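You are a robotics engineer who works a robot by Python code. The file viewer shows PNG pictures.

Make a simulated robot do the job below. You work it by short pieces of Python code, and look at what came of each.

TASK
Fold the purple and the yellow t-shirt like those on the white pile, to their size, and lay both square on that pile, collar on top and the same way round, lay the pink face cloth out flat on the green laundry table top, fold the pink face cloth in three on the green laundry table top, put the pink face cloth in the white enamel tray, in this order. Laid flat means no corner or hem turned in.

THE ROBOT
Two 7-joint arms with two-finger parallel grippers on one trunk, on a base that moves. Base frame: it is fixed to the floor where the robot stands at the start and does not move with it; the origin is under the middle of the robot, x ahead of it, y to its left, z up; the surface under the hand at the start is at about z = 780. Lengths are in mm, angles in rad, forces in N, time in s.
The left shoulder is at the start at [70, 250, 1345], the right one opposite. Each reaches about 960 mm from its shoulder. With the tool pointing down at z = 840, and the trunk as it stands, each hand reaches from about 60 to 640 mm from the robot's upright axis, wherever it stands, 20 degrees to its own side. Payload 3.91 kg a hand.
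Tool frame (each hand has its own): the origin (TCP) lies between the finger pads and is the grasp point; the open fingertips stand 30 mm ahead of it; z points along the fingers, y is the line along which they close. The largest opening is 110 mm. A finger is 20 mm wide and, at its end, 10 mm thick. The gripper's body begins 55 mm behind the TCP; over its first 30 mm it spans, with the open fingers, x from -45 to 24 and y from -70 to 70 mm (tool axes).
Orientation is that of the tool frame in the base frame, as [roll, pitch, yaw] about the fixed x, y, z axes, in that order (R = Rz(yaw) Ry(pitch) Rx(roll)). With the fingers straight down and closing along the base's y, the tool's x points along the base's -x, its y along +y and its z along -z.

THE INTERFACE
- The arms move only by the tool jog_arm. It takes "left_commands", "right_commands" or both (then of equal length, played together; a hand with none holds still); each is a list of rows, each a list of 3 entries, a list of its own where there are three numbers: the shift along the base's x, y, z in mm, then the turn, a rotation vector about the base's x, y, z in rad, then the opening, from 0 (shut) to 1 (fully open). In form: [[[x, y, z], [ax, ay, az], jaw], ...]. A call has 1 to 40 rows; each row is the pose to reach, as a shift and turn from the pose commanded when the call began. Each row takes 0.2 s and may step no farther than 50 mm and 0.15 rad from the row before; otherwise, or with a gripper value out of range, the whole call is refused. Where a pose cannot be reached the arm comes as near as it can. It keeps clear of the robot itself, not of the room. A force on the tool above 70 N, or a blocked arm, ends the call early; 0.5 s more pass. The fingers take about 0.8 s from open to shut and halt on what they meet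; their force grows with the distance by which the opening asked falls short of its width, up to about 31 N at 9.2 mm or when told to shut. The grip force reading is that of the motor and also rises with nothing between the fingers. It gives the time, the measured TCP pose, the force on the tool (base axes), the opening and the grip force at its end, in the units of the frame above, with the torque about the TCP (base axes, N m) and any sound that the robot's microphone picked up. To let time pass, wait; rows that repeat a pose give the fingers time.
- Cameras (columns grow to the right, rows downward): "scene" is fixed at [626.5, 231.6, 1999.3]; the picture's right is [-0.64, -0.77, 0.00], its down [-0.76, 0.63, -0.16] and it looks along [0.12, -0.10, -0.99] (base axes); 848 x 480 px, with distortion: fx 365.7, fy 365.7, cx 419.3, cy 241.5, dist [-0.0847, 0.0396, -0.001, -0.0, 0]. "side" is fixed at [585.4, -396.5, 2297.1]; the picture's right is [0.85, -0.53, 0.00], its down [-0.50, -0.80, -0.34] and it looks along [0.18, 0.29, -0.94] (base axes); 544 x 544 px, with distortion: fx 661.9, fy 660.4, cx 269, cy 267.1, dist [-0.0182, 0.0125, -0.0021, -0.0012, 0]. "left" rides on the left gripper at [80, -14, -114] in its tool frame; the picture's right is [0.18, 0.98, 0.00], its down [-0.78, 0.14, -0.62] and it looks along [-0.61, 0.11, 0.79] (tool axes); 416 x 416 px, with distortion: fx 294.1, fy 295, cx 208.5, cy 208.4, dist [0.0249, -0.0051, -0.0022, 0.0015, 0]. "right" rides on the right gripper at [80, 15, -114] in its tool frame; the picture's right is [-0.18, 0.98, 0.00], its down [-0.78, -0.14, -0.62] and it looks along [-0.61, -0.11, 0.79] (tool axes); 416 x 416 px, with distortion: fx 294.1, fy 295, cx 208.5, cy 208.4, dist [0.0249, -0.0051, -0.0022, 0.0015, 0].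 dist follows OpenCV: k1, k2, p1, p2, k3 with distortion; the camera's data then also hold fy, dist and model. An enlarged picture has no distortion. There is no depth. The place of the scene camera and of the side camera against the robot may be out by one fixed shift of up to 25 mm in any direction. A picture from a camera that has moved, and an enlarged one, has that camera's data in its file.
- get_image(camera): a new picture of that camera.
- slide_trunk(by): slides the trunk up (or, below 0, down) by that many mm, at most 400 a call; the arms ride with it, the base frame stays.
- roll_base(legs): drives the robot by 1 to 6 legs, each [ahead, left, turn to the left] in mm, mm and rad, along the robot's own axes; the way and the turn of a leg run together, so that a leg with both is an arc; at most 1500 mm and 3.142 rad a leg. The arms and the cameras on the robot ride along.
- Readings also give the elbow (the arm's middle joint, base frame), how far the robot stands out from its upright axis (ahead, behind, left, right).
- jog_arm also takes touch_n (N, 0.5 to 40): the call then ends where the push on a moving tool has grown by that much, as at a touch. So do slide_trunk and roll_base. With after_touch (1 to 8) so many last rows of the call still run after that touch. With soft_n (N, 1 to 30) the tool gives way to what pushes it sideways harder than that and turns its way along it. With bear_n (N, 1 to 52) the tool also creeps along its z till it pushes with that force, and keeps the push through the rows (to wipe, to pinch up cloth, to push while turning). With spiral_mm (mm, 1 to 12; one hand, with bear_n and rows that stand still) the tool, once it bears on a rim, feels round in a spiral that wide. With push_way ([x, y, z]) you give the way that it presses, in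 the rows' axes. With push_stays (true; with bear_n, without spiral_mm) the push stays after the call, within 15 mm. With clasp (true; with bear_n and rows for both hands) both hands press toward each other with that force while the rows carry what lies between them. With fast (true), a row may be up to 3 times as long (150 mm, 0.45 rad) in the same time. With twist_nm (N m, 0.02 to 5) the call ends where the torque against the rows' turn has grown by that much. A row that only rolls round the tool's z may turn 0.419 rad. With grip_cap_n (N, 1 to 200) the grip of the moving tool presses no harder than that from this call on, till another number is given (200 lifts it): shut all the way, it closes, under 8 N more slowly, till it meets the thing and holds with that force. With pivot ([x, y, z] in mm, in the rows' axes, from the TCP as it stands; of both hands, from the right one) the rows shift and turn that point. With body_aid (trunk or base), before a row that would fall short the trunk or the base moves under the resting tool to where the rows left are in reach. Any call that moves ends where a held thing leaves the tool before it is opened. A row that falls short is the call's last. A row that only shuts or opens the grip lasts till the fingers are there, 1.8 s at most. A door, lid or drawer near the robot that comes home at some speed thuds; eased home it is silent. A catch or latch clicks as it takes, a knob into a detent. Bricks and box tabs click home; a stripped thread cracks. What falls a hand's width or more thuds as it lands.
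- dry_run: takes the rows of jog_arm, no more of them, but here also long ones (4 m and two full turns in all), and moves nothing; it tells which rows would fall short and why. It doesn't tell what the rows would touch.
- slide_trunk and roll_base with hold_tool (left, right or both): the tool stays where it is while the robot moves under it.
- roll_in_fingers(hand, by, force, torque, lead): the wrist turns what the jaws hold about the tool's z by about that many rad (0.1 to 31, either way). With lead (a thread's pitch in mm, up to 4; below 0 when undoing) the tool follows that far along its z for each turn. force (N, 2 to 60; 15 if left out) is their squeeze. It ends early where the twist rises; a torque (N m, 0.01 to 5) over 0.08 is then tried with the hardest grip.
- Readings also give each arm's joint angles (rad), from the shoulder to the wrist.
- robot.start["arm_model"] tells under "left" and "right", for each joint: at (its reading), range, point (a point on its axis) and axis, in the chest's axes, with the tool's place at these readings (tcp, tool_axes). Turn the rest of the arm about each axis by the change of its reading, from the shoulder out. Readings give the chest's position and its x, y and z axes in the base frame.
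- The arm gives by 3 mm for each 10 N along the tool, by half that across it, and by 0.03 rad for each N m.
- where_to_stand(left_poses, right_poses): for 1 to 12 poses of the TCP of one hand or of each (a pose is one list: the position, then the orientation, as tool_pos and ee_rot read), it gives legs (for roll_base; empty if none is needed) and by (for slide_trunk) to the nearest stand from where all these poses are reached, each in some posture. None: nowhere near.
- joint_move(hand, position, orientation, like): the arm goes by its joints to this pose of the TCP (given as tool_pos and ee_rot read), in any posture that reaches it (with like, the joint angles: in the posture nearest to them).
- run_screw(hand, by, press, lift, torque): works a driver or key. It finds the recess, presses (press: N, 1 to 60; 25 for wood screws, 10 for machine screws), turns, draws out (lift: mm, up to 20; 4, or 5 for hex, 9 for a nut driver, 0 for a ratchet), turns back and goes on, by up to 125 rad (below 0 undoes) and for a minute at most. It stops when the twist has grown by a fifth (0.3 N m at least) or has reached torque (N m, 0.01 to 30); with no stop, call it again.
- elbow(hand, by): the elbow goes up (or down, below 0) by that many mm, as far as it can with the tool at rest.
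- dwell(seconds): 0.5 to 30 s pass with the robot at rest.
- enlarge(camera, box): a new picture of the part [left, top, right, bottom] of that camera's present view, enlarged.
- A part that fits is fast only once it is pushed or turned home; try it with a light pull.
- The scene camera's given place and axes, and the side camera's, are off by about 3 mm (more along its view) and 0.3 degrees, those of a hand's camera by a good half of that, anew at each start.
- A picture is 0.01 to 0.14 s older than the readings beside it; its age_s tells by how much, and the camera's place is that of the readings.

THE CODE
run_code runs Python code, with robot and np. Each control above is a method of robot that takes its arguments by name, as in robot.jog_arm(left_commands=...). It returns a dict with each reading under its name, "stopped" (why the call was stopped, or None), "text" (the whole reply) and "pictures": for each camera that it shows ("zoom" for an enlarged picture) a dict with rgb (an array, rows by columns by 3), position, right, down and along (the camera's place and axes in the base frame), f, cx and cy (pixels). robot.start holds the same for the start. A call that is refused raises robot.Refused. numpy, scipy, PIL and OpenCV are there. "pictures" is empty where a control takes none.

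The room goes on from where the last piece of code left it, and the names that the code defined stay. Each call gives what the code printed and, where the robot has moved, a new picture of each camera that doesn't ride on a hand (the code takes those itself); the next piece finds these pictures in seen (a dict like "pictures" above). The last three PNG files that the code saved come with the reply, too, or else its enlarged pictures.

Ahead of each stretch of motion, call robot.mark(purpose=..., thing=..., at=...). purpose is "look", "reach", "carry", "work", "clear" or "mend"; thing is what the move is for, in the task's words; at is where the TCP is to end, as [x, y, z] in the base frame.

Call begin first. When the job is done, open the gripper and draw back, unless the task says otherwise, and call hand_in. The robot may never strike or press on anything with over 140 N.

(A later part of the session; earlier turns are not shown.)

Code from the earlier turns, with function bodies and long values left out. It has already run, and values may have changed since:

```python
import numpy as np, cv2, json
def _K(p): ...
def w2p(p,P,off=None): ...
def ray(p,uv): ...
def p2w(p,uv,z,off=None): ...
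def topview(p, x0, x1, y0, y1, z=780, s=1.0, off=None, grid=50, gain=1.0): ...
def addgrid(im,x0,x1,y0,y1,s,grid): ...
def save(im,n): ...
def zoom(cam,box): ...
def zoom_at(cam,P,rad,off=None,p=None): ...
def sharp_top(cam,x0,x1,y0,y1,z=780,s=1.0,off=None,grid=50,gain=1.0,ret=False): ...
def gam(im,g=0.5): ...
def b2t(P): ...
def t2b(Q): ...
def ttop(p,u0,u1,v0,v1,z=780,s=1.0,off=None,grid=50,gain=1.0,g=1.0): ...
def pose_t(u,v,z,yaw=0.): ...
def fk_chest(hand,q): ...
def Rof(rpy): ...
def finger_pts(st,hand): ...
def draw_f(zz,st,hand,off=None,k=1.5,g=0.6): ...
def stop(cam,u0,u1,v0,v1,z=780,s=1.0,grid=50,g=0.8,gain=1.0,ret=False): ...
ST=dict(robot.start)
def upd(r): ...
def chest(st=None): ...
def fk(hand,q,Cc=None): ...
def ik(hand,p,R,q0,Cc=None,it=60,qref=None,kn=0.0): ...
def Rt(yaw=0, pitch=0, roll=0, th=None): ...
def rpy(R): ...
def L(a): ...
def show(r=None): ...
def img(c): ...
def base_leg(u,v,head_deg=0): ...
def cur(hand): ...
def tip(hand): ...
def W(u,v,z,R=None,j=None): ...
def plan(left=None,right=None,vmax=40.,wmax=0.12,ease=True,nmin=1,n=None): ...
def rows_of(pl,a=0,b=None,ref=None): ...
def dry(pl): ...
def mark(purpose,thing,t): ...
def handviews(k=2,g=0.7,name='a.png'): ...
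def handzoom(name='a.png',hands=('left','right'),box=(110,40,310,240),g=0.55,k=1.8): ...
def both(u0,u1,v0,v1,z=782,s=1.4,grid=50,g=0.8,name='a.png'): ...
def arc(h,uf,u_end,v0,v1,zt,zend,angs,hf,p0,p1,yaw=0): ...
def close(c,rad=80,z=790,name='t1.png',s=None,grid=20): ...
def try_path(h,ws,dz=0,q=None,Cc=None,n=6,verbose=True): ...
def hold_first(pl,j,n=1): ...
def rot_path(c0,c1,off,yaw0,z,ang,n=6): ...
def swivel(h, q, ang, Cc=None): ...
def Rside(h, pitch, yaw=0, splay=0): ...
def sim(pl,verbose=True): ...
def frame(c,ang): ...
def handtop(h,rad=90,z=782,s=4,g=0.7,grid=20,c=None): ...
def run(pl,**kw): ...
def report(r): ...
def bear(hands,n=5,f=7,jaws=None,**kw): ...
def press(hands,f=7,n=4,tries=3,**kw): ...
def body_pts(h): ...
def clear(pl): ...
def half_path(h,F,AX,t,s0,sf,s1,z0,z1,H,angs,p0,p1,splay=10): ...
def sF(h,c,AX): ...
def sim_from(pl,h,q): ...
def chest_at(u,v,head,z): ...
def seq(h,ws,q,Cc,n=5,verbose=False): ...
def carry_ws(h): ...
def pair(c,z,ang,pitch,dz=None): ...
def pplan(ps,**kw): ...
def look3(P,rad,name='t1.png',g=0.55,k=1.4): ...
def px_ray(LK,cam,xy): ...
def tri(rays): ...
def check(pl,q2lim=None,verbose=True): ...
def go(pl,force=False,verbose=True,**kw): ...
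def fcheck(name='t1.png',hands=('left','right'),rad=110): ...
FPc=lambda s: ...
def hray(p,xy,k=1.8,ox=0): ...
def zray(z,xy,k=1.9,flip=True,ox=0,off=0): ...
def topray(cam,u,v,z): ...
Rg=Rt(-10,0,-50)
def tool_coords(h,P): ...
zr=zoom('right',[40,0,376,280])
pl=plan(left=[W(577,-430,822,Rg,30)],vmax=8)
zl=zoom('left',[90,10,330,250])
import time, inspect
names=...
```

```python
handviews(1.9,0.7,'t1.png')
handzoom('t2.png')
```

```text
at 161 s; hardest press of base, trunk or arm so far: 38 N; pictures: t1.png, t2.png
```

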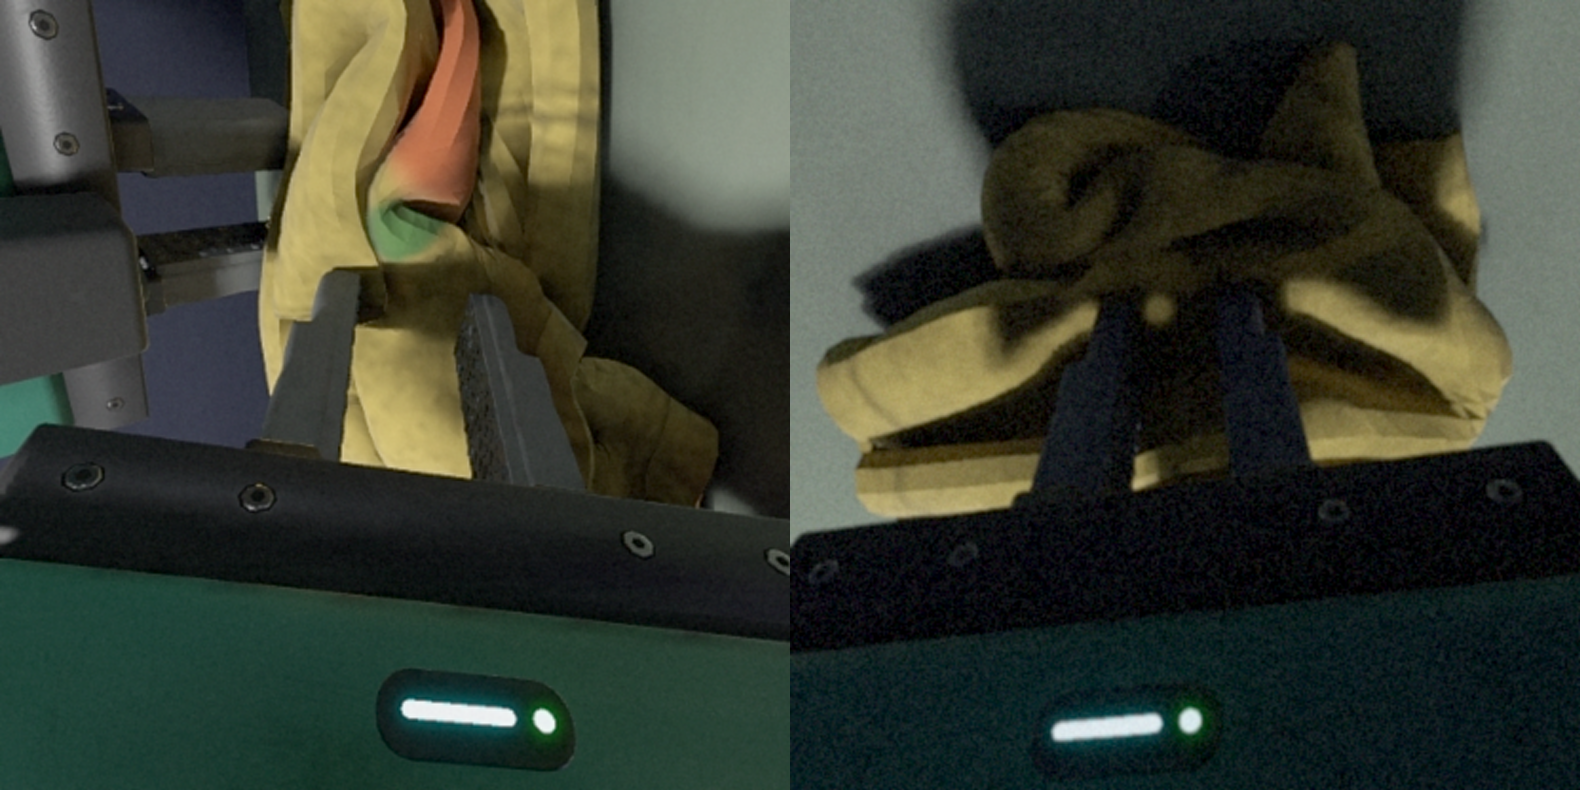

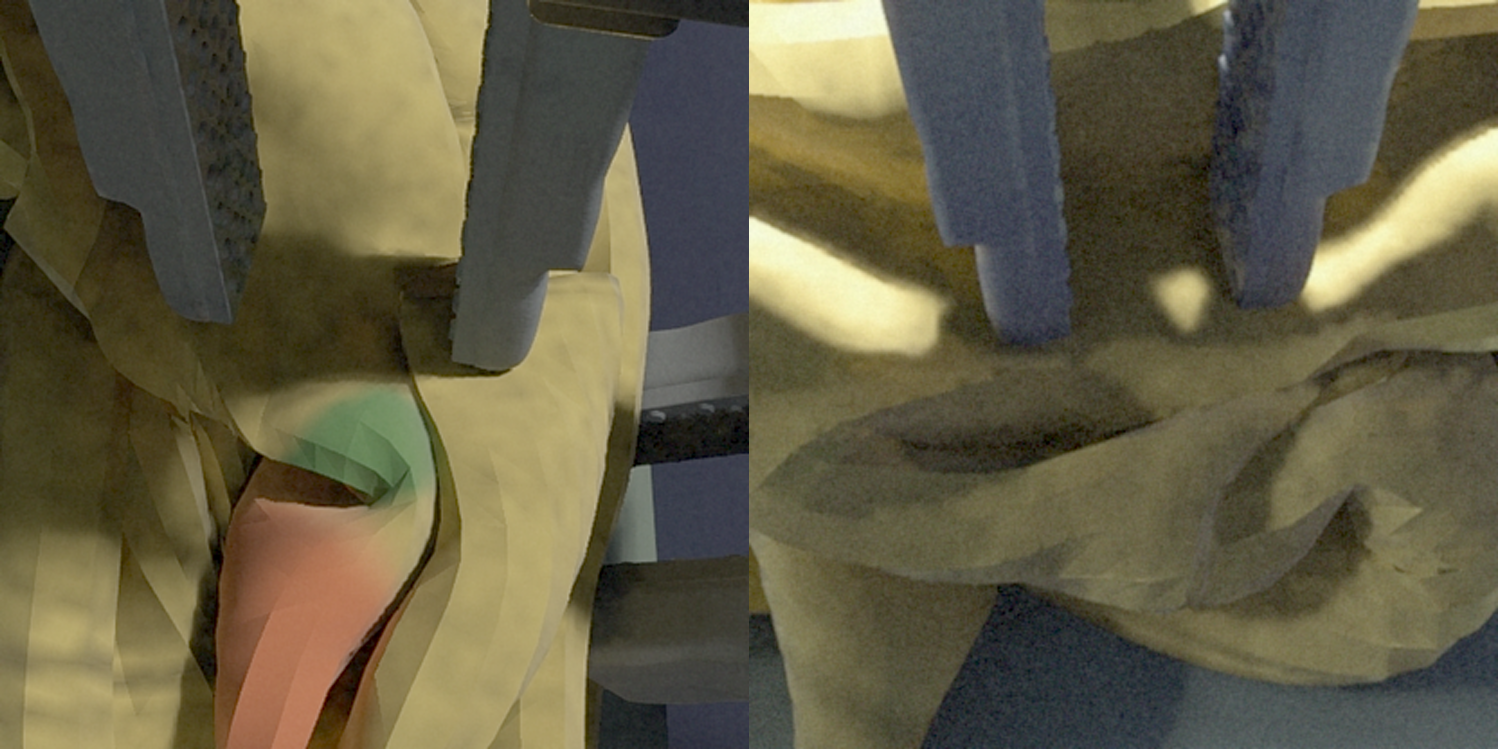

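```python
LK=look3(np.array([580,-455,820.]),90,'t1.png')
PL=img('left')
save(cv2.resize(gam(PL['rgb'],0.7),None,fx=3.2,fy=3.2,interpolation=cv2.INTER_CUBIC)[:900],'t2.png')
print(b2t(np.array(PL['position'])))
```

```text
[ 515.15784218 -316.11231807  924.8       ]
at 161 s; hardest press of base, trunk or arm so far: 38 N; pictures: t1.png, t2.png
```

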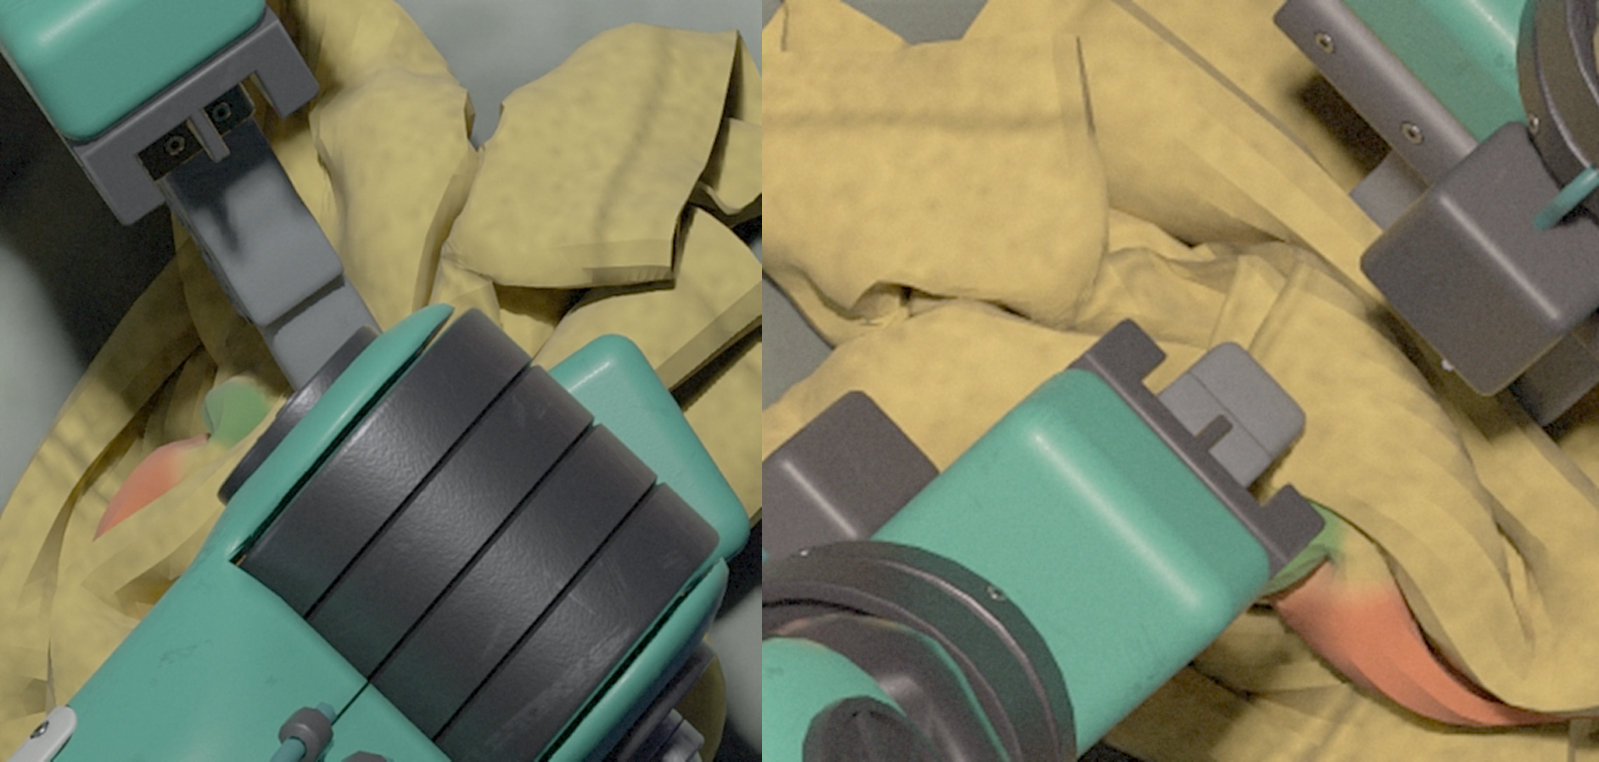

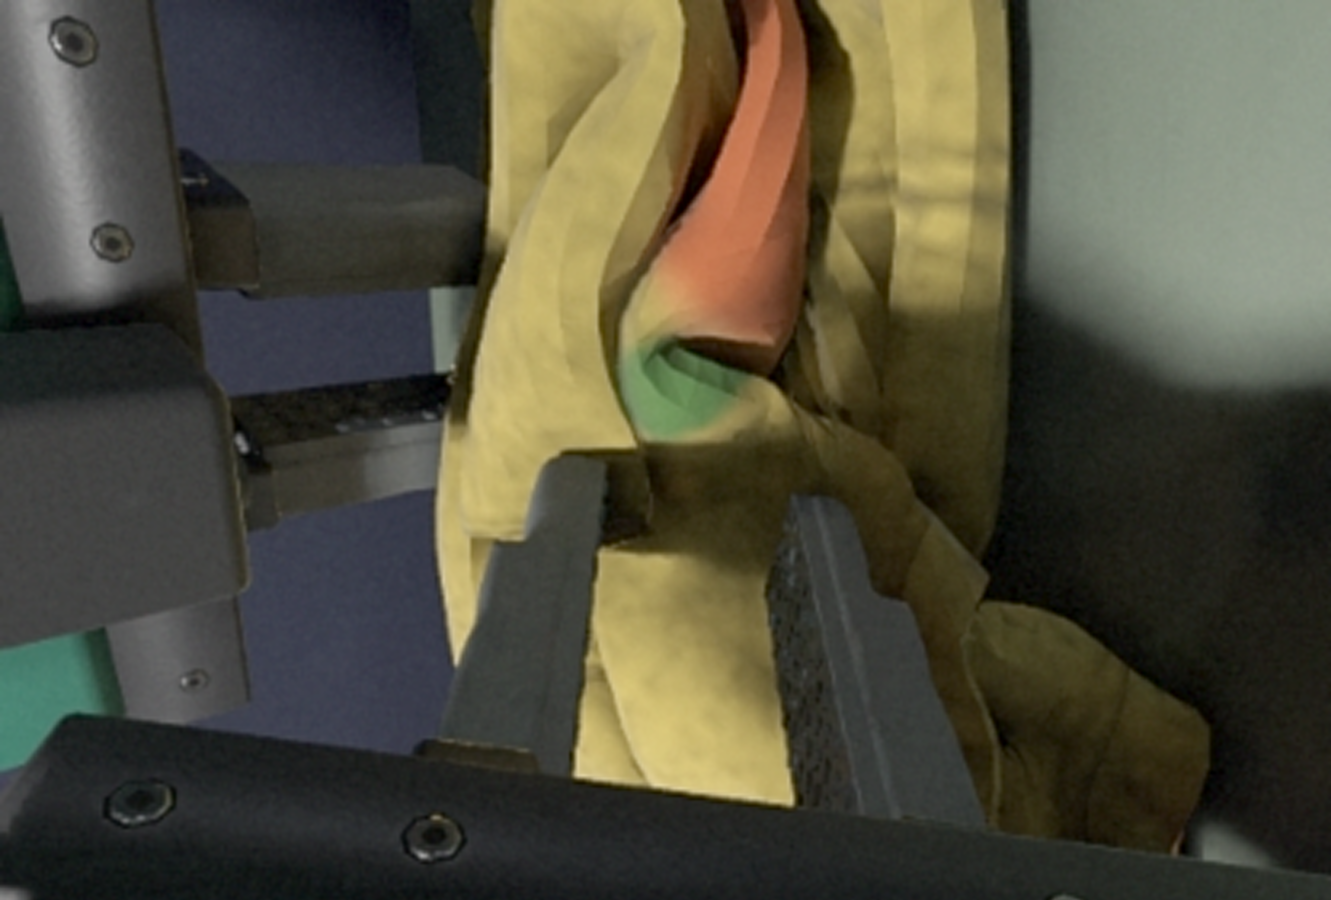

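```python
pts={'ridge hem top':((465,528),(1300,265)),'green end':((625,365),(1338,535)),'seam kink':((600,290),(1388,560)),'dimple':((640,40),(1530,635))}
for k,(a,b) in pts.items():
    P,e=tri([hray(PL,a,3.2),px_ray(LK,'scene',b)]); print(k,P,e,tool_coords('left',P))
# fingertip check: upper fingertip outer corners
p,R=cur('left')
for sx in (10,-10):
    for y in (-15,-25):
        print(sx,y,b2t(p+R@np.array([sx,y,30.])).round(1))
for xy in [(1228,343),(1305,415)]:
    o,d=px_ray(LK,'scene',xy)
    for z in (838,):
        print(xy,b2t(o+d*(z-o[2])/d[2]).round(1))
o,d=hray(PL,(650,530),3.2)
for s in np.arange(150,200,6): 
    P=b2t(o+d*s); print(s,P.round(1),tool_coords('left',P))
```

```text
ridge hem top [ 583.  -470.5  841.3] 4.7 [-13.2 -39.8  47.4]
green end [ 548.1 -442.   825.8] 4.4 [ 26.2 -13.9  40.3]
seam kink [ 537.8 -443.6  828.8] 3.0 [ 36.  -18.4  40.9]
dimple [ 505.9 -458.   809.5] 0.8 [ 65.1 -16.4  68.2]
10 -15 [ 565.2 -437.7  833.3]
10 -25 [ 564.1 -444.   841. ]
-10 -15 [ 584.9 -441.2  833.4]
-10 -25 [ 583.8 -447.5  841.1]
(1228, 343) [ 580.8 -455.9  838. ]
(1305, 415) [ 562.6 -453.5  838. ]
150 [ 571.9 -420.8  833.6] [ 6.3 -3.8 16.2]
156 [ 574.2 -425.   830. ] [ 3.4 -3.4 21.4]
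162 [ 576.5 -429.2  826.3] [ 0.5 -3.  26.6]
168 [ 578.7 -433.4  822.7] [-2.5 -2.5 31.8]
174 [ 581.  -437.6  819. ] [-5.4 -2.1 37. ]
180 [ 583.3 -441.8  815.4] [-8.4 -1.7 42.2]
186 [ 585.5 -445.9  811.7] [-11.3  -1.3  47.4]
192 [ 587.8 -450.1  808.1] [-14.2  -0.9  52.7]
198 [ 590.1 -454.3  804.4] [-17.2  -0.4  57.9]
at 161 s; hardest press of base, trunk or arm so far: 38 N; pictures: none, as the robot has not moved
```

```python
for roll in (-35,-25,-15):
  for yaw in (-10,):
    pl=plan(left=[W(577,-420,850,Rt(yaw,0,-45),40),W(572,-445,865,Rt(yaw,0,roll),50),W(570,-452,822)],right=[W(555,-497,860),W(470,-490,930),W(400,-480,960)])
    print(roll,yaw,check(pl),dry(pl))
```

```text
 sim left n 8 err [0.03 0.  ] elbow v -13.0 56.0 z 1156.0 wrist u< 602.0 v -328.0 -263.0 q2min -0.28 q4min 0.8 |q6| 0.48 0.65 qend [ 0.59 -0.28 -1.7   0.8   1.12 -0.58  0.89]
 sim right n 8 err [0.01 0.  ] elbow v -533.0 -516.0 z 1133.0 wrist u< 551.0 v -497.0 -480.0 q2min 0.33 q4min 1.72 |q6| 1.36 1.53 qend [-0.85  0.35  0.15  2.33  0.34 -1.47 -1.25]
  arms min axis distance 156.0
  body left zmin 835.0 u< 666.0 v -468.0 -189.0 []
  body right zmin 903.0 u< 632.0 v -592.0 -423.0 []
 dry: left hand would fall short: row 7, 8 (row 7: the arm would meet the robot's body; short by 19.0 mm and 0.0 rad; the last pose is in reach with the trunk moved by -50.0 mm; with body_aid the robot looks for a place from which the rows are in reach)
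-35 -10 True left hand would fall short: row 7, 8 (row 7: the arm would meet the robot's body; short by 19.0 mm and 0.0 rad; the last pose is in reach with the trunk moved by -50.0 mm; with body_aid the robot looks for a place from which the rows are in reach)
 sim left n 8 err [0.02 0.  ] elbow v -42.0 56.0 z 1156.0 wrist u< 602.0 v -361.0 -263.0 q2min -0.36 q4min 0.75 |q6| 0.48 0.8 qend [ 0.62 -0.36 -1.76  0.75  1.   -0.72  1.07]
 sim right n 8 err [0.01 0.  ] elbow v -533.0 -516.0 z 1133.0 wrist u< 551.0 v -497.0 -480.0 q2min 0.34 q4min 1.72 |q6| 1.36 1.53 qend [-0.85  0.35  0.15  2.33  0.34 -1.47 -1.25]
  arms min axis distance 149.0
  body left zmin 836.0 u< 666.0 v -487.0 -189.0 []
  body right zmin 904.0 u< 632.0 v -592.0 -423.0 []
 dry: left hand would fall short: row 6, 7, 8 (row 6: the arm would meet the robot's body; short by 7.0 mm and 0.035 rad; the last pose is in reach with the trunk moved by -250.0 mm; with body_aid the robot looks for a place from which the rows are in reach)
-25 -10 True left hand would fall short: row 6, 7, 8 (row 6: the arm would meet the robot's body; short by 7.0 mm and 0.035 rad; the last pose is in reach with the trunk moved by -250.0 mm; with body_aid the robot looks for a place from which the rows are in reach)
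 sim left n 10 err [61.4   0.07] elbow v -49.0 54.0 z 1155.0 wrist u< 602.0 v -385.0 -264.0 q2min -0.38 q4min 0.66 |q6| 0.48 0.96 qend [ 0.59 -0.38 -1.68  0.66  0.83 -0.91  1.11]
 sim right n 10 err [0. 0.] elbow v -533.0 -515.0 z 1133.0 wrist u< 551.0 v -497.0 -480.0 q2min 0.33 q4min 1.71 |q6| 1.35 1.53 qend [-0.85  0.35  0.15  2.33  0.34 -1.47 -1.25]
  arms min axis distance 137.0
  body left zmin 833.0 u< 666.0 v -505.0 -190.0 ['reach']
  body right zmin 901.0 u< 632.0 v -592.0 -423.0 []
 dry: left hand would fall short: row 6, 7, 8, 9, 10 (row 6: the arm would meet the robot's body; short by 6.0 mm and 0.07 rad; the last pose is in reach with the trunk moved by -250.0 mm; with body_aid the robot looks for a place from which the rows are in reach)
-15 -10 False left hand would fall short: row 6, 7, 8, 9, 10 (row 6: the arm would meet the robot's body; short by 6.0 mm and 0.07 rad; the last pose is in reach with the trunk moved by -250.0 mm; with body_aid the robot looks for a place from which the rows are in reach)
at 161 s; hardest press of base, trunk or arm so far: 38 N; pictures: scene, side
```

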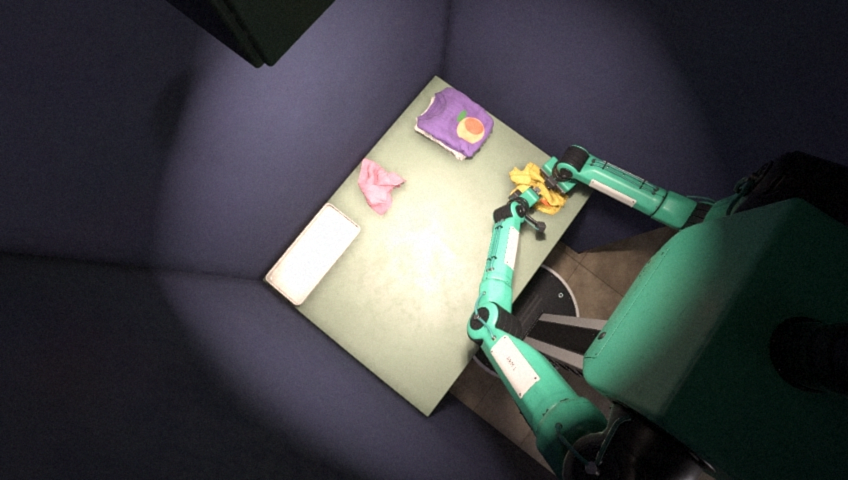

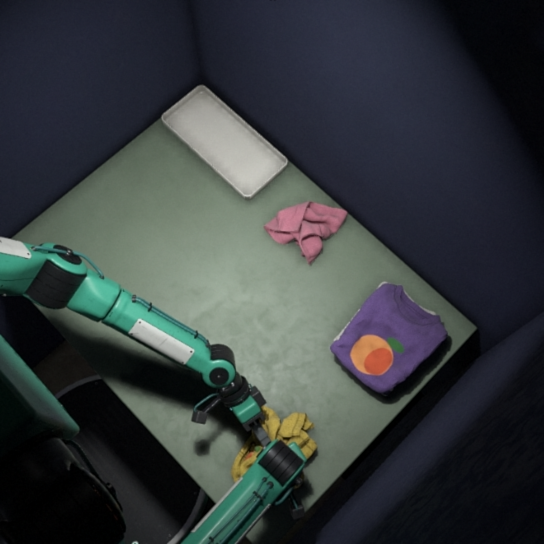

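```python
pl=plan(left=[W(579,-418,838,None,34),W(582,-400,865,None,42),W(582,-395,885,Rt(-10,0,-45),50)],right=[W(555,-497,860),W(510,-485,925),W(430,-465,960,Rt(60,0))])
ok=check(pl); t=dry(pl)
Cc=chest_at(230,-150,-20,1495)
ql=seq('left',[W(582,-395,885,Rt(-10,0,-45)),W(572,-450,860,Rt(-10,0,-15)),W(570,-452,820,Rt(-10,0,-15))],np.array(ST['left_joint angles']),Cc,verbose=True)
qr=seq('right',[W(430,-465,960,Rt(60,0))],np.array(ST['right_joint angles']),Cc,verbose=True)
print(ST.keys())
if ok and 'every' in t:
    mark('clear','yellow t-shirt',[430,-465,990]); run(pl)
    mark('reach','yellow t-shirt',[582,-395,905])
    r=upd(robot.roll_base(legs=[base_leg(230,-150,-20)],hold_tool='both')); report(r); show()
    LK=look3(np.array([580,-455,820.]),100,'t1.png')
    PL=img('left')
    save(cv2.resize(gam(PL['rgb'],0.7),None,fx=3.2,fy=3.2,interpolation=cv2.INTER_CUBIC)[:900],'t2.png')
```

```text
sim left n 9 err [0. 0.] elbow v 38.0 97.0 z 1152.0 wrist u< 607.0 v -261.0 -234.0 q2min -0.15 q4min 0.85 |q6| 0.48 0.57 qend [ 0.62 -0.   -1.6   1.21  1.15 -0.57  0.87]
 sim right n 9 err [0. 0.] elbow v -530.0 -473.0 z 1133.0 wrist u< 551.0 v -497.0 -465.0 q2min 0.21 q4min 1.71 |q6| 1.35 1.62 qend [-0.73  0.21  0.16  2.31  0.26 -1.6  -1.01]
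  arms min axis distance 157.0
  body left zmin 826.0 u< 671.0 v -415.0 -161.0 []
  body right zmin 899.0 u< 632.0 v -592.0 -391.0 []
 dry: every row is in reach
    l [ 582. -395.  885.] elb [ 603.  107. 1165.] wr [ 609. -242. 1041.] [ 0.52  0.34 -1.44  1.49  0.82 -0.51  1.25]
    l [ 572. -450.  860.] elb [ 596.  -37. 1173.] wr [ 582. -394. 1073.] [ 0.63 -0.01 -1.48  1.22  0.67 -1.08  1.46]
    l [ 570. -452.  820.] elb [ 579.  -50. 1166.] wr [ 580. -396. 1033.] [ 0.6  -0.05 -1.5   1.07  0.67 -0.99  1.41]
left err 0.0 elb v -50.0 107.0 elb z 1152.0 q2min -0.05 q4 1.01 1.49 |q6| 0.4 1.08
    r [ 430. -465.  960.] elb [  65. -436. 1123.] wr [ 430. -465. 1180.] [-0.38  0.21 -0.19  2.19  0.12 -1.78 -1.12]
right err 0.0 elb v -479.0 -436.0 elb z 1123.0 q2min 0.21 q4 1.78 2.19 |q6| 1.4 1.78
dict_keys(['stopped', 'text', 'time', 'left_tool_pos', 'left_ee_rot', 'left_wrist_force', 'left_torque', 'left_width', 'left_finger_force', 'left_joint angles', 'left_elbow', 'right_tool_pos', 'right_ee_rot', 'right_wrist_force', 'right_torque', 'right_width', 'right_finger_force', 'right_joint angles', 'right_elbow', 'trunk travel left (down, up)', 'robot x, y, heading', 'stands out', 'chest position', 'chest axes', 'pictures', 'arm_model', "left joints allow a turn about the tool's z of", "right joints allow a turn about the tool's z of", 'left_mean force', 'right_mean force', 'the left upper arm leant on something, up to 42 N', 'hardest press of base, trunk or arm so far', 'stops so far', 'stopped in row 25 (right hand)', 'the left upper arm leant on something, up to 29 N'])
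L tip [ 580.2 -396.9  886. ] z [-0.13 -0.7  -0.7 ] y [ 0.12  0.69 -0.71] w 48.8 F [-0.2 -0.3  0.5] g 0.0 elb [ 597.  109. 1162.] q [ 0.5   0.36 -1.41  1.5   0.83 -0.52  1.22]
R tip [ 429.2 -465.3  958.5] z [-0.  0. -1.] y [-0.86  0.51  0.  ] w 22.5 F [0.1 0.1 0.2] g 0.2 elb [  61. -442. 1125.] q [-0.38  0.21 -0.21  2.19  0.12 -1.77 -1.1 ]
t 167.4 base [ 225. -151.] -20.5 chest z 1495.7 stopped None
at 167 s; hardest press of base, trunk or arm so far: 38 N; pictures: scene, side, t1.png, t2.png
```

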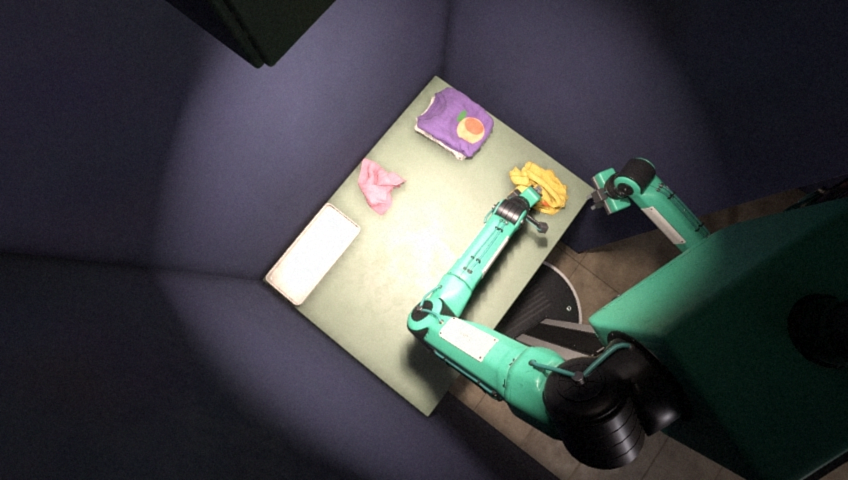

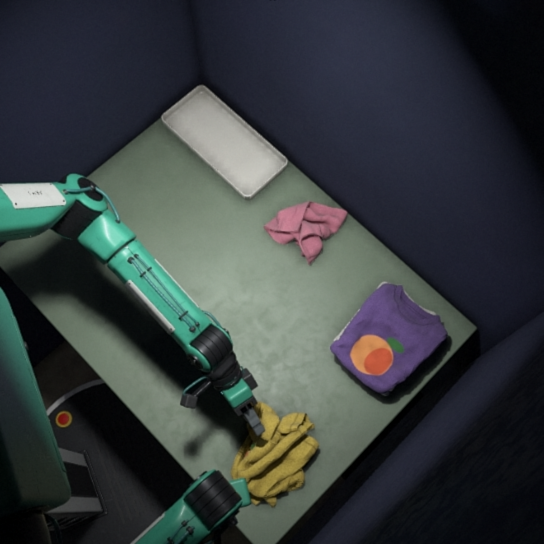

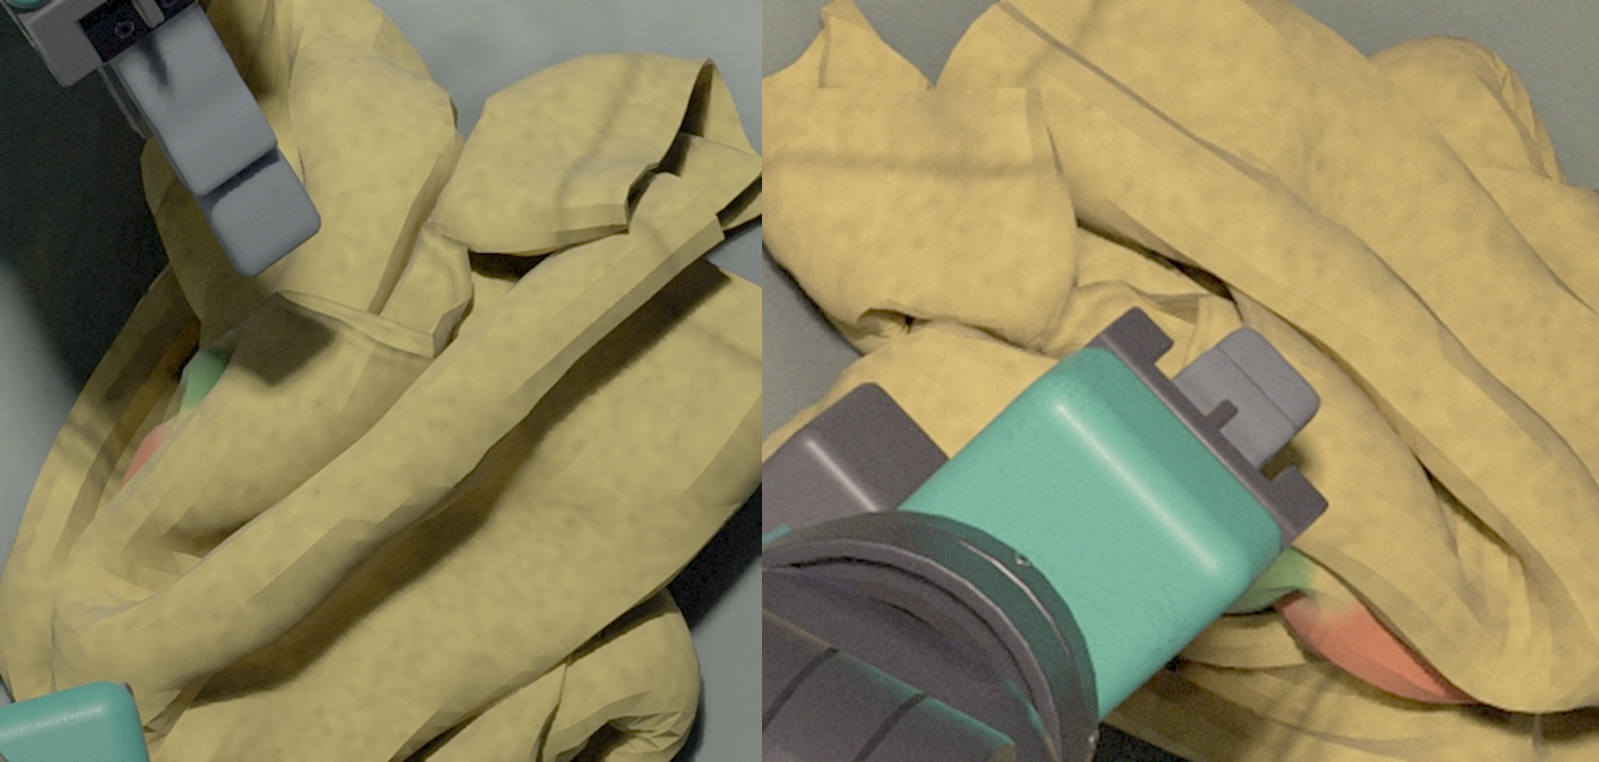

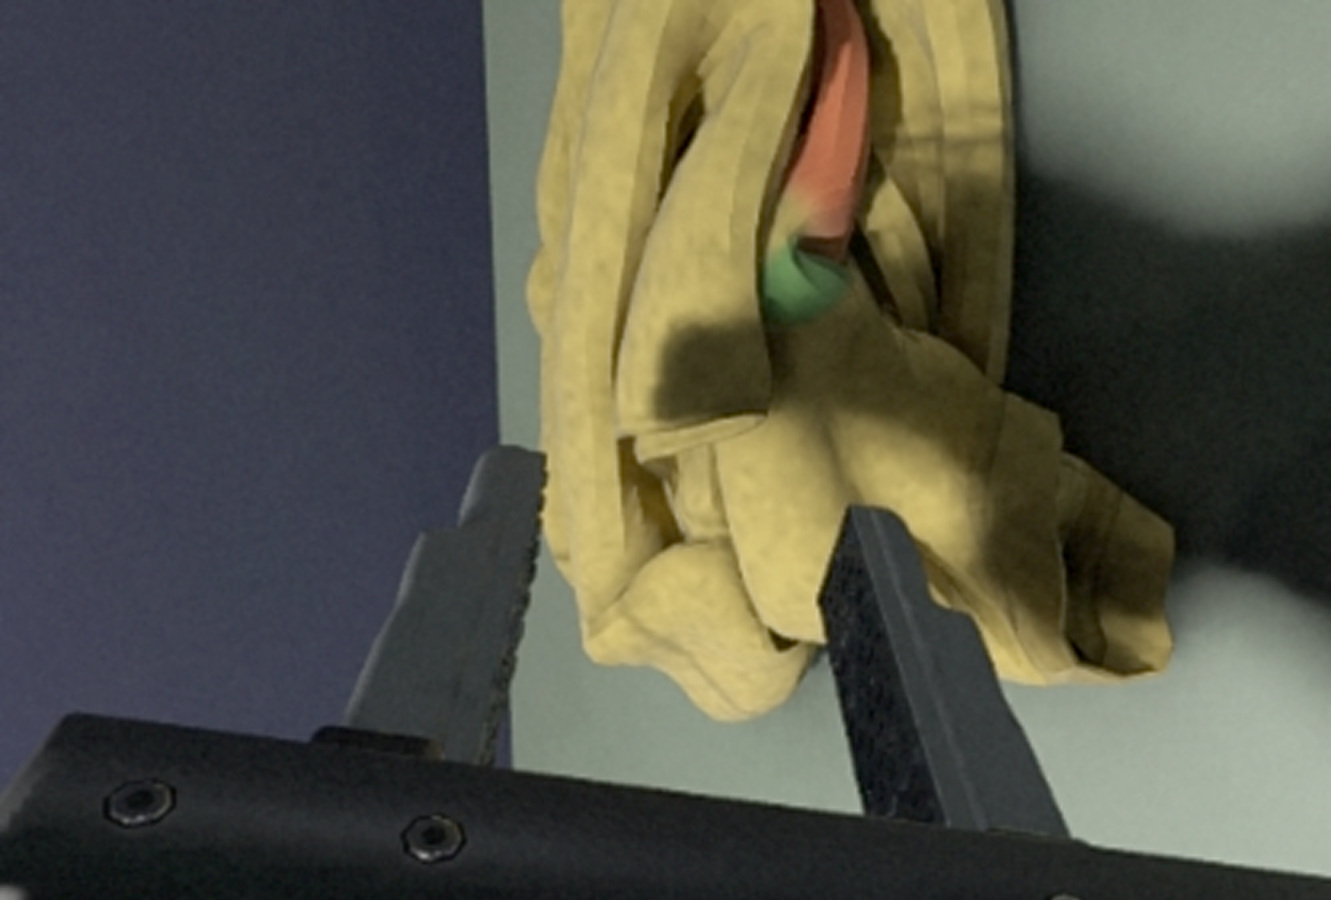

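```python
pts={'corner':((768,413),(275,292)),'hem right':((617,437),(433,357)),'lower hem right':((637,440),(436,335)),'green left':((848,268),(195,355)),'ridge far end':((592,640),(722,225)),'dimple':((700,65),(160,540)),'chest valley':((715,440),(372,310))}
for k,(a,b) in pts.items():
    P,e=tri([hray(PL,a,3.2),px_ray(LK,'side',b)]); print(k,P,e)
for k,(a,b) in {'hem right':((433,357),(1240,297)),'ridge far end':((720,215),(1040,90)),'lower':((436,335),(1198,297))}.items():
    print('fixed',k,tri([px_ray(LK,'side',a),px_ray(LK,'scene',b)]))
p,R=cur('left')
for sx,xy in ((10,(247,277)),(-10,(322,228))):
    P=p+R@np.array([sx,-24.4-8,30.]); o,d=px_ray(LK,'side',xy); print('finger',b2t(P).round(1),b2t(o+d*(P[2]-o[2])/d[2]).round(1))
ZL=zoom('left',(150,60,290,200)); 
PR=img('right')
A=cv2.resize(gam(ZL['rgb'],0.6),None,fx=1.9,fy=1.9,interpolation=cv2.INTER_CUBIC); B=cv2.resize(gam(PR['rgb'],0.6),(A.shape[0],A.shape[0]),interpolation=cv2.INTER_CUBIC)
save(np.hstack([A,B]),'t1.png')
```

```text
corner [ 575.8 -423.8  825.7] 0.8
hem right [ 589.7 -460.5  837.7] 0.4
lower hem right [ 592.3 -457.8  833. ] 2.1
green left [ 550.  -420.3  806.6] 3.1
ridge far end [ 660.6 -484.5  823.7] 1.3
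dimple [ 514.8 -445.4  832.7] 3.4
chest valley [ 588.4 -442.3  821.5] 0.1
fixed hem right (array([ 587. , -460.5,  851.3]), np.float64(2.2))
fixed ridge far end (array([ 649.1, -481. ,  834.9]), np.float64(10.7))
fixed lower (array([ 592.2, -457.6,  846.4]), np.float64(1.2))
finger [ 566.5 -417.6  909.1] [ 568.1 -424.   909.1]
finger [ 586.2 -421.1  909. ] [ 587.  -427.9  909. ]
at 167 s; hardest press of base, trunk or arm so far: 38 N; pictures: t1.png
```

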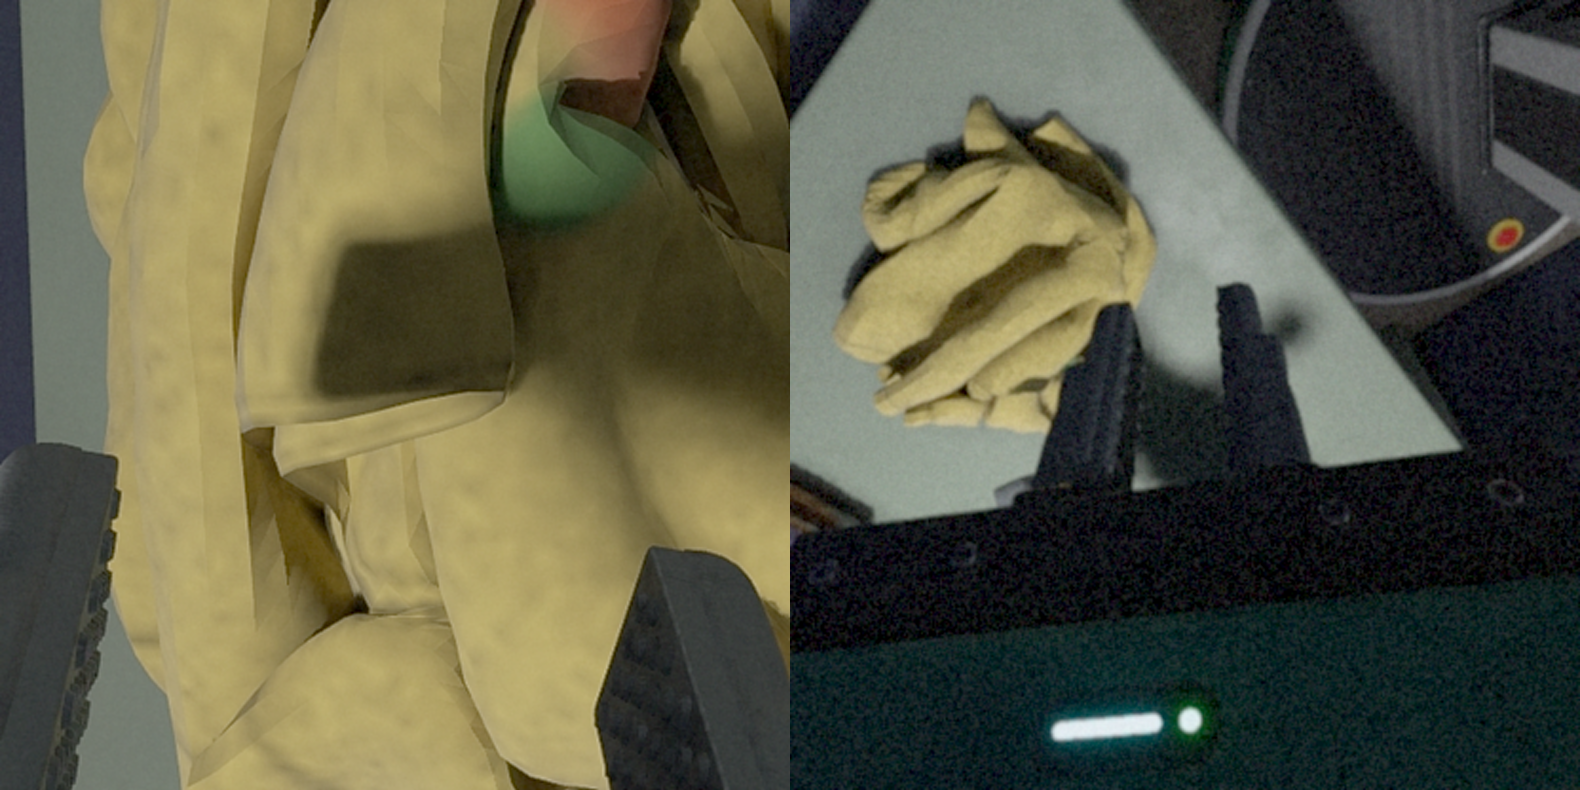

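```python
Rg=Rt(4,0,-10)
pl=plan(left=[W(574,-415,875,Rt(-2,0,-25),50),W(569,-423,853,Rg,50)])
mark('reach','yellow t-shirt',[569,-430,857])
r=go(pl)
if r:
    PL2=img('left'); ZL=zoom('left',(110,50,310,250))
    A=cv2.resize(gam(ZL['rgb'],0.55),None,fx=1.9,fy=1.9,interpolation=cv2.INTER_CUBIC)
    PR=zoom('right',(40,80,200,240)); B=cv2.resize(gam(PR['rgb'],0.55),(A.shape[0],A.shape[0]),interpolation=cv2.INTER_CUBIC)
    save(np.hstack([A,B]),'t2.png')
    LK=look3(np.array([580,-445,830.]),90,'t1.png')
```

```text
sim left n 7 err [0.01 0.  ] elbow v -22.0 102.0 z 1147.0 wrist u< 600.0 v -384.0 -253.0 q2min 0.02 q4min 1.28 |q6| 0.6 1.23 qend [ 0.51  0.02 -1.37  1.28  0.5  -1.23  1.67]
  body left zmin 901.0 u< 664.0 v -479.0 -180.0 []
 dry: every row is in reach
L tip [ 568.8 -423.   852.8] z [ 0.01 -0.17 -0.99] y [-0.07  0.98 -0.17] w 48.8 F [0.  0.  0.2] g 0.1 elb [ 566.  -21. 1150.] q [ 0.52  0.02 -1.37  1.28  0.5  -1.23  1.68]
R tip [ 428.9 -465.7  958.6] z [-0.  0. -1.] y [-0.86  0.51  0.  ] w 22.5 F [-0.2  0.1  0.2] g 0.0 elb [  61. -442. 1125.] q [-0.38  0.22 -0.21  2.19  0.12 -1.77 -1.1 ]
t 169.3 base [ 225. -151.] -20.5 chest z 1495.7 stopped None
at 169 s; hardest press of base, trunk or arm so far: 38 N; pictures: scene, side, t2.png, t1.png
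```

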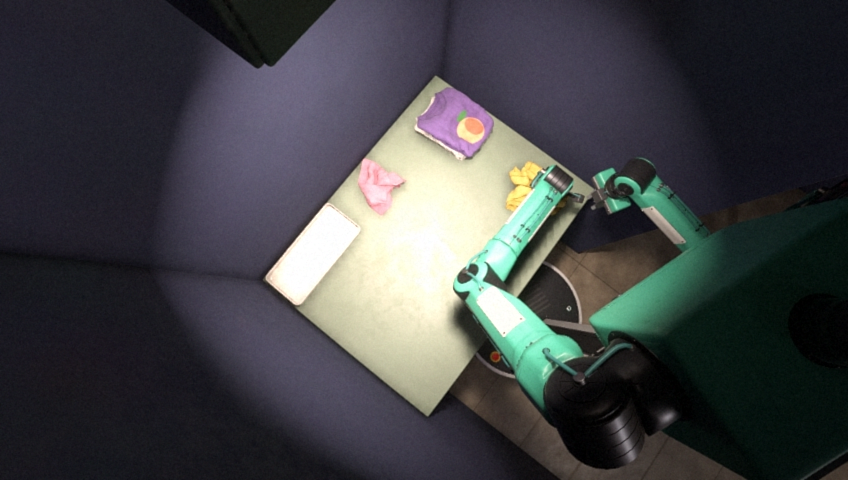

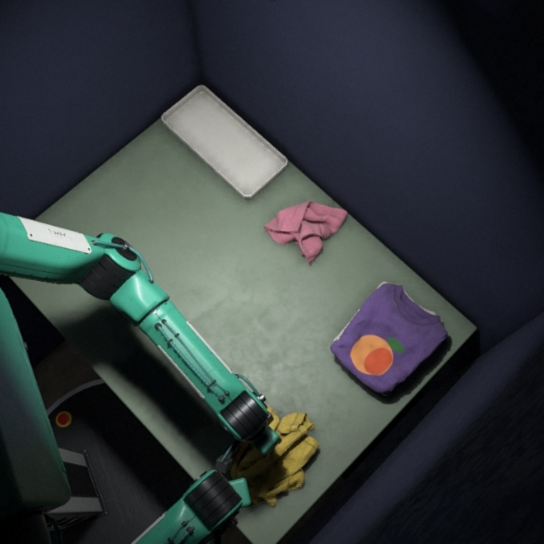

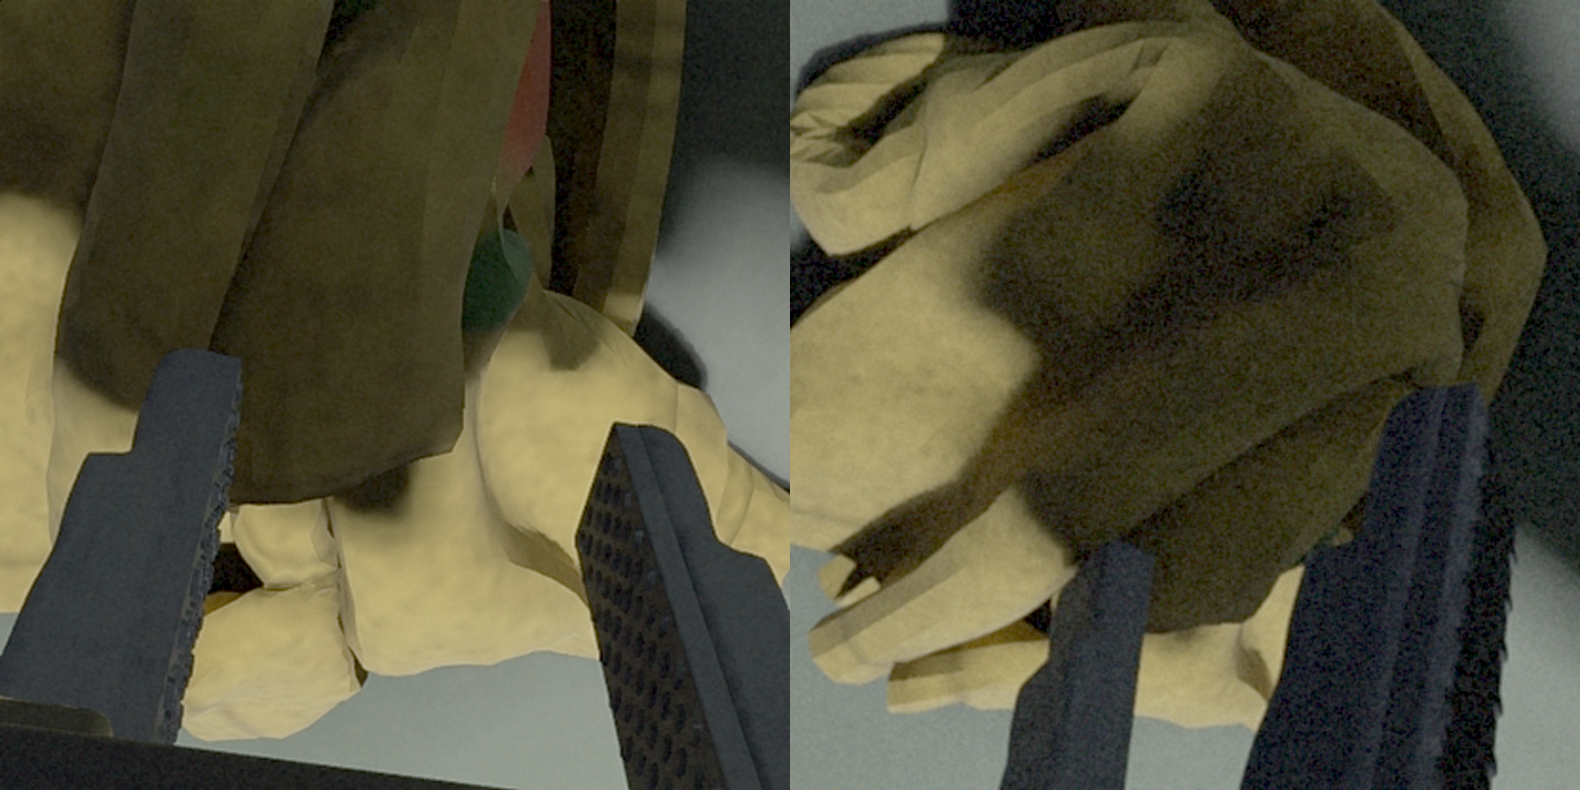

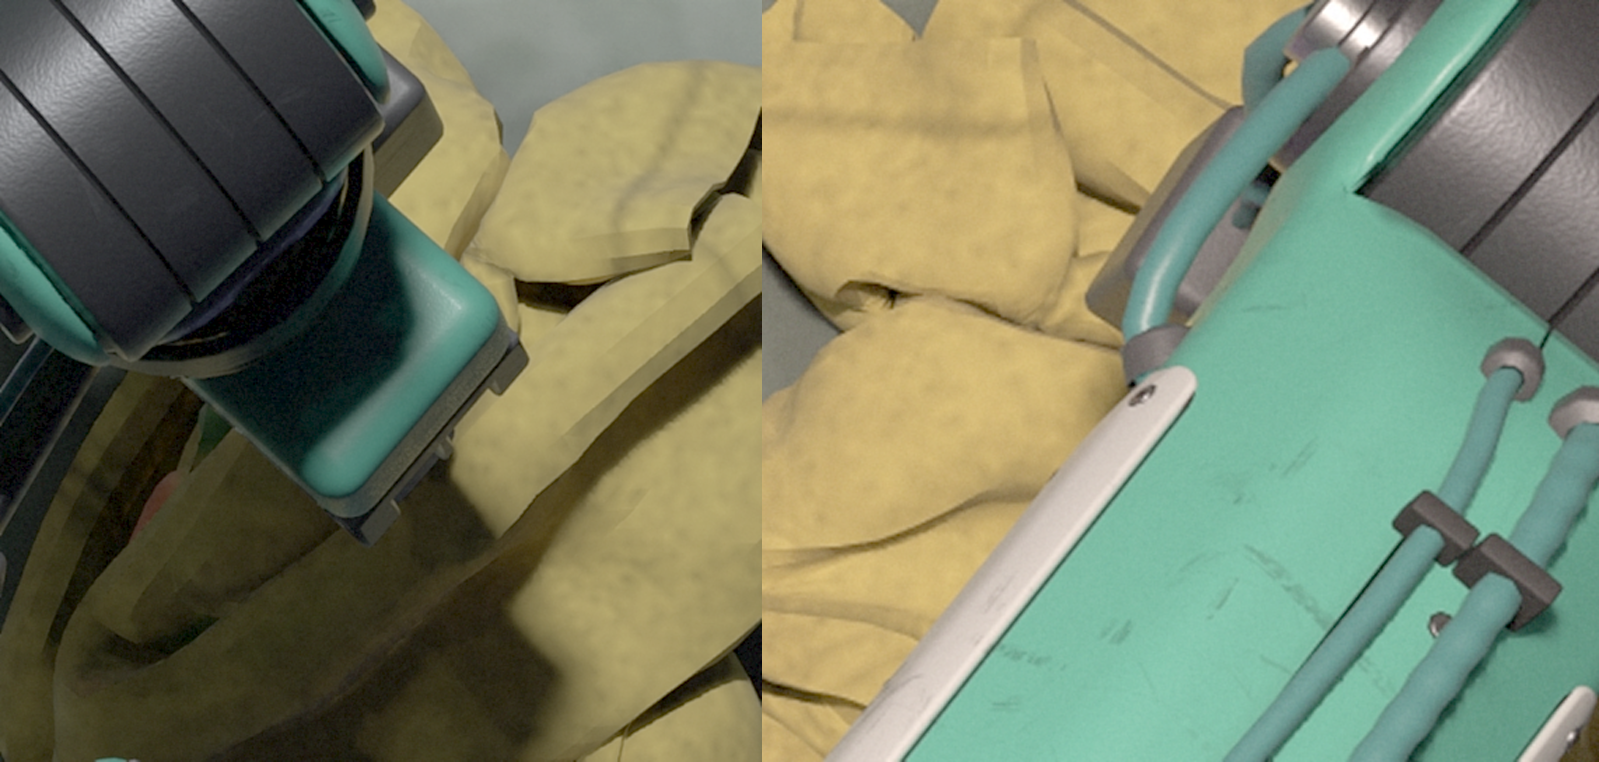

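```python
z=lambda xy: zray(ZL,xy,1.9,False)
for k,(a,b) in {'corner':((768,413),(458,448)),'green':((848,268),(535,275)),'crease':((722,535),(340,582)),'sleeve tip':((780,645),(360,680))}.items():
    print(k,tri([hray(PL,a,3.2),z(b)]))
p,R=cur('left')
for xy in [(213,345),(230,505),(335,495),(225,290),(480,420),(560,420)]:
    o,d=z(xy); print(xy,[b2t(o+d*(zz-o[2])/d[2]).round().tolist() for zz in (850,840,830,820)])
print([b2t(p+R@np.array([0,y,30.])).round(1) for y in (-24.4,24.4)])
```

```text
corner (array([ 572.1, -412.9,  840. ]), np.float64(0.4))
green (array([ 546.5, -409.1,  825.4]), np.float64(2.4))
crease (array([ 604.1, -424.6,  837.4]), np.float64(0.7))
sleeve tip (array([ 636.7, -416.1,  820.8]), np.float64(1.4))
(213, 345) [[563.0, -450.0, 850.0], [568.0, -452.0, 840.0], [573.0, -454.0, 830.0], [579.0, -457.0, 820.0]]
(230, 505) [[588.0, -443.0, 850.0], [595.0, -445.0, 840.0], [602.0, -447.0, 830.0], [608.0, -449.0, 820.0]]
(335, 495) [[581.0, -428.0, 850.0], [587.0, -429.0, 840.0], [593.0, -430.0, 830.0], [600.0, -431.0, 820.0]]
(225, 290) [[555.0, -450.0, 850.0], [559.0, -452.0, 840.0], [564.0, -454.0, 830.0], [569.0, -456.0, 820.0]]
(480, 420) [[562.0, -412.0, 850.0], [567.0, -411.0, 840.0], [572.0, -411.0, 830.0], [577.0, -410.0, 820.0]]
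(560, 420) [[558.0, -401.0, 850.0], [563.0, -400.0, 840.0], [568.0, -399.0, 830.0], [573.0, -398.0, 820.0]]
[array([ 570.5, -447. ,  856.9]), array([ 567.1, -399. ,  848.7])]
at 169 s; hardest press of base, trunk or arm so far: 38 N; pictures: none, as the robot has not moved
```

```python
def lookL(name='t2.png',boxR=(40,80,200,240),g=0.5):
    global ZL,ZR
    ZL=zoom('left',(110,50,310,250))
    A=cv2.resize(gam(ZL['rgb'],g),None,fx=1.9,fy=1.9,interpolation=cv2.INTER_CUBIC)
    ZR=zoom('right',boxR); B=cv2.resize(gam(ZR['rgb'],g),(A.shape[0],A.shape[0]),interpolation=cv2.INTER_CUBIC)
    save(np.hstack([A,B]),name)
pl=plan(left=[W(568.5,-429,847),W(568.5,-430,833)],vmax=7)
mark('reach','yellow t-shirt',[568,-425,863])
r=go(pl,verbose=False)
if r: lookL()
```

```text
dry: every row is in reach
L tip [ 568.  -430.   832.3] z [ 0.01 -0.17 -0.99] y [-0.07  0.98 -0.17] w 48.8 F [-0.4  0.1  0.5] g 0.0 elb [ 557.  -34. 1148.] q [ 0.5  -0.02 -1.37  1.2   0.49 -1.18  1.65]
R tip [ 429.  -465.7  958.6] z [-0.  0. -1.] y [-0.86  0.51  0.  ] w 22.5 F [0.  0.2 0.1] g 0.0 elb [  62. -442. 1125.] q [-0.38  0.22 -0.21  2.19  0.12 -1.77 -1.1 ]
t 170.4 base [ 225. -151.] -20.5 chest z 1495.7 stopped None
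at 170 s; hardest press of base, trunk or arm so far: 38 N; pictures: scene, side, t2.png
```

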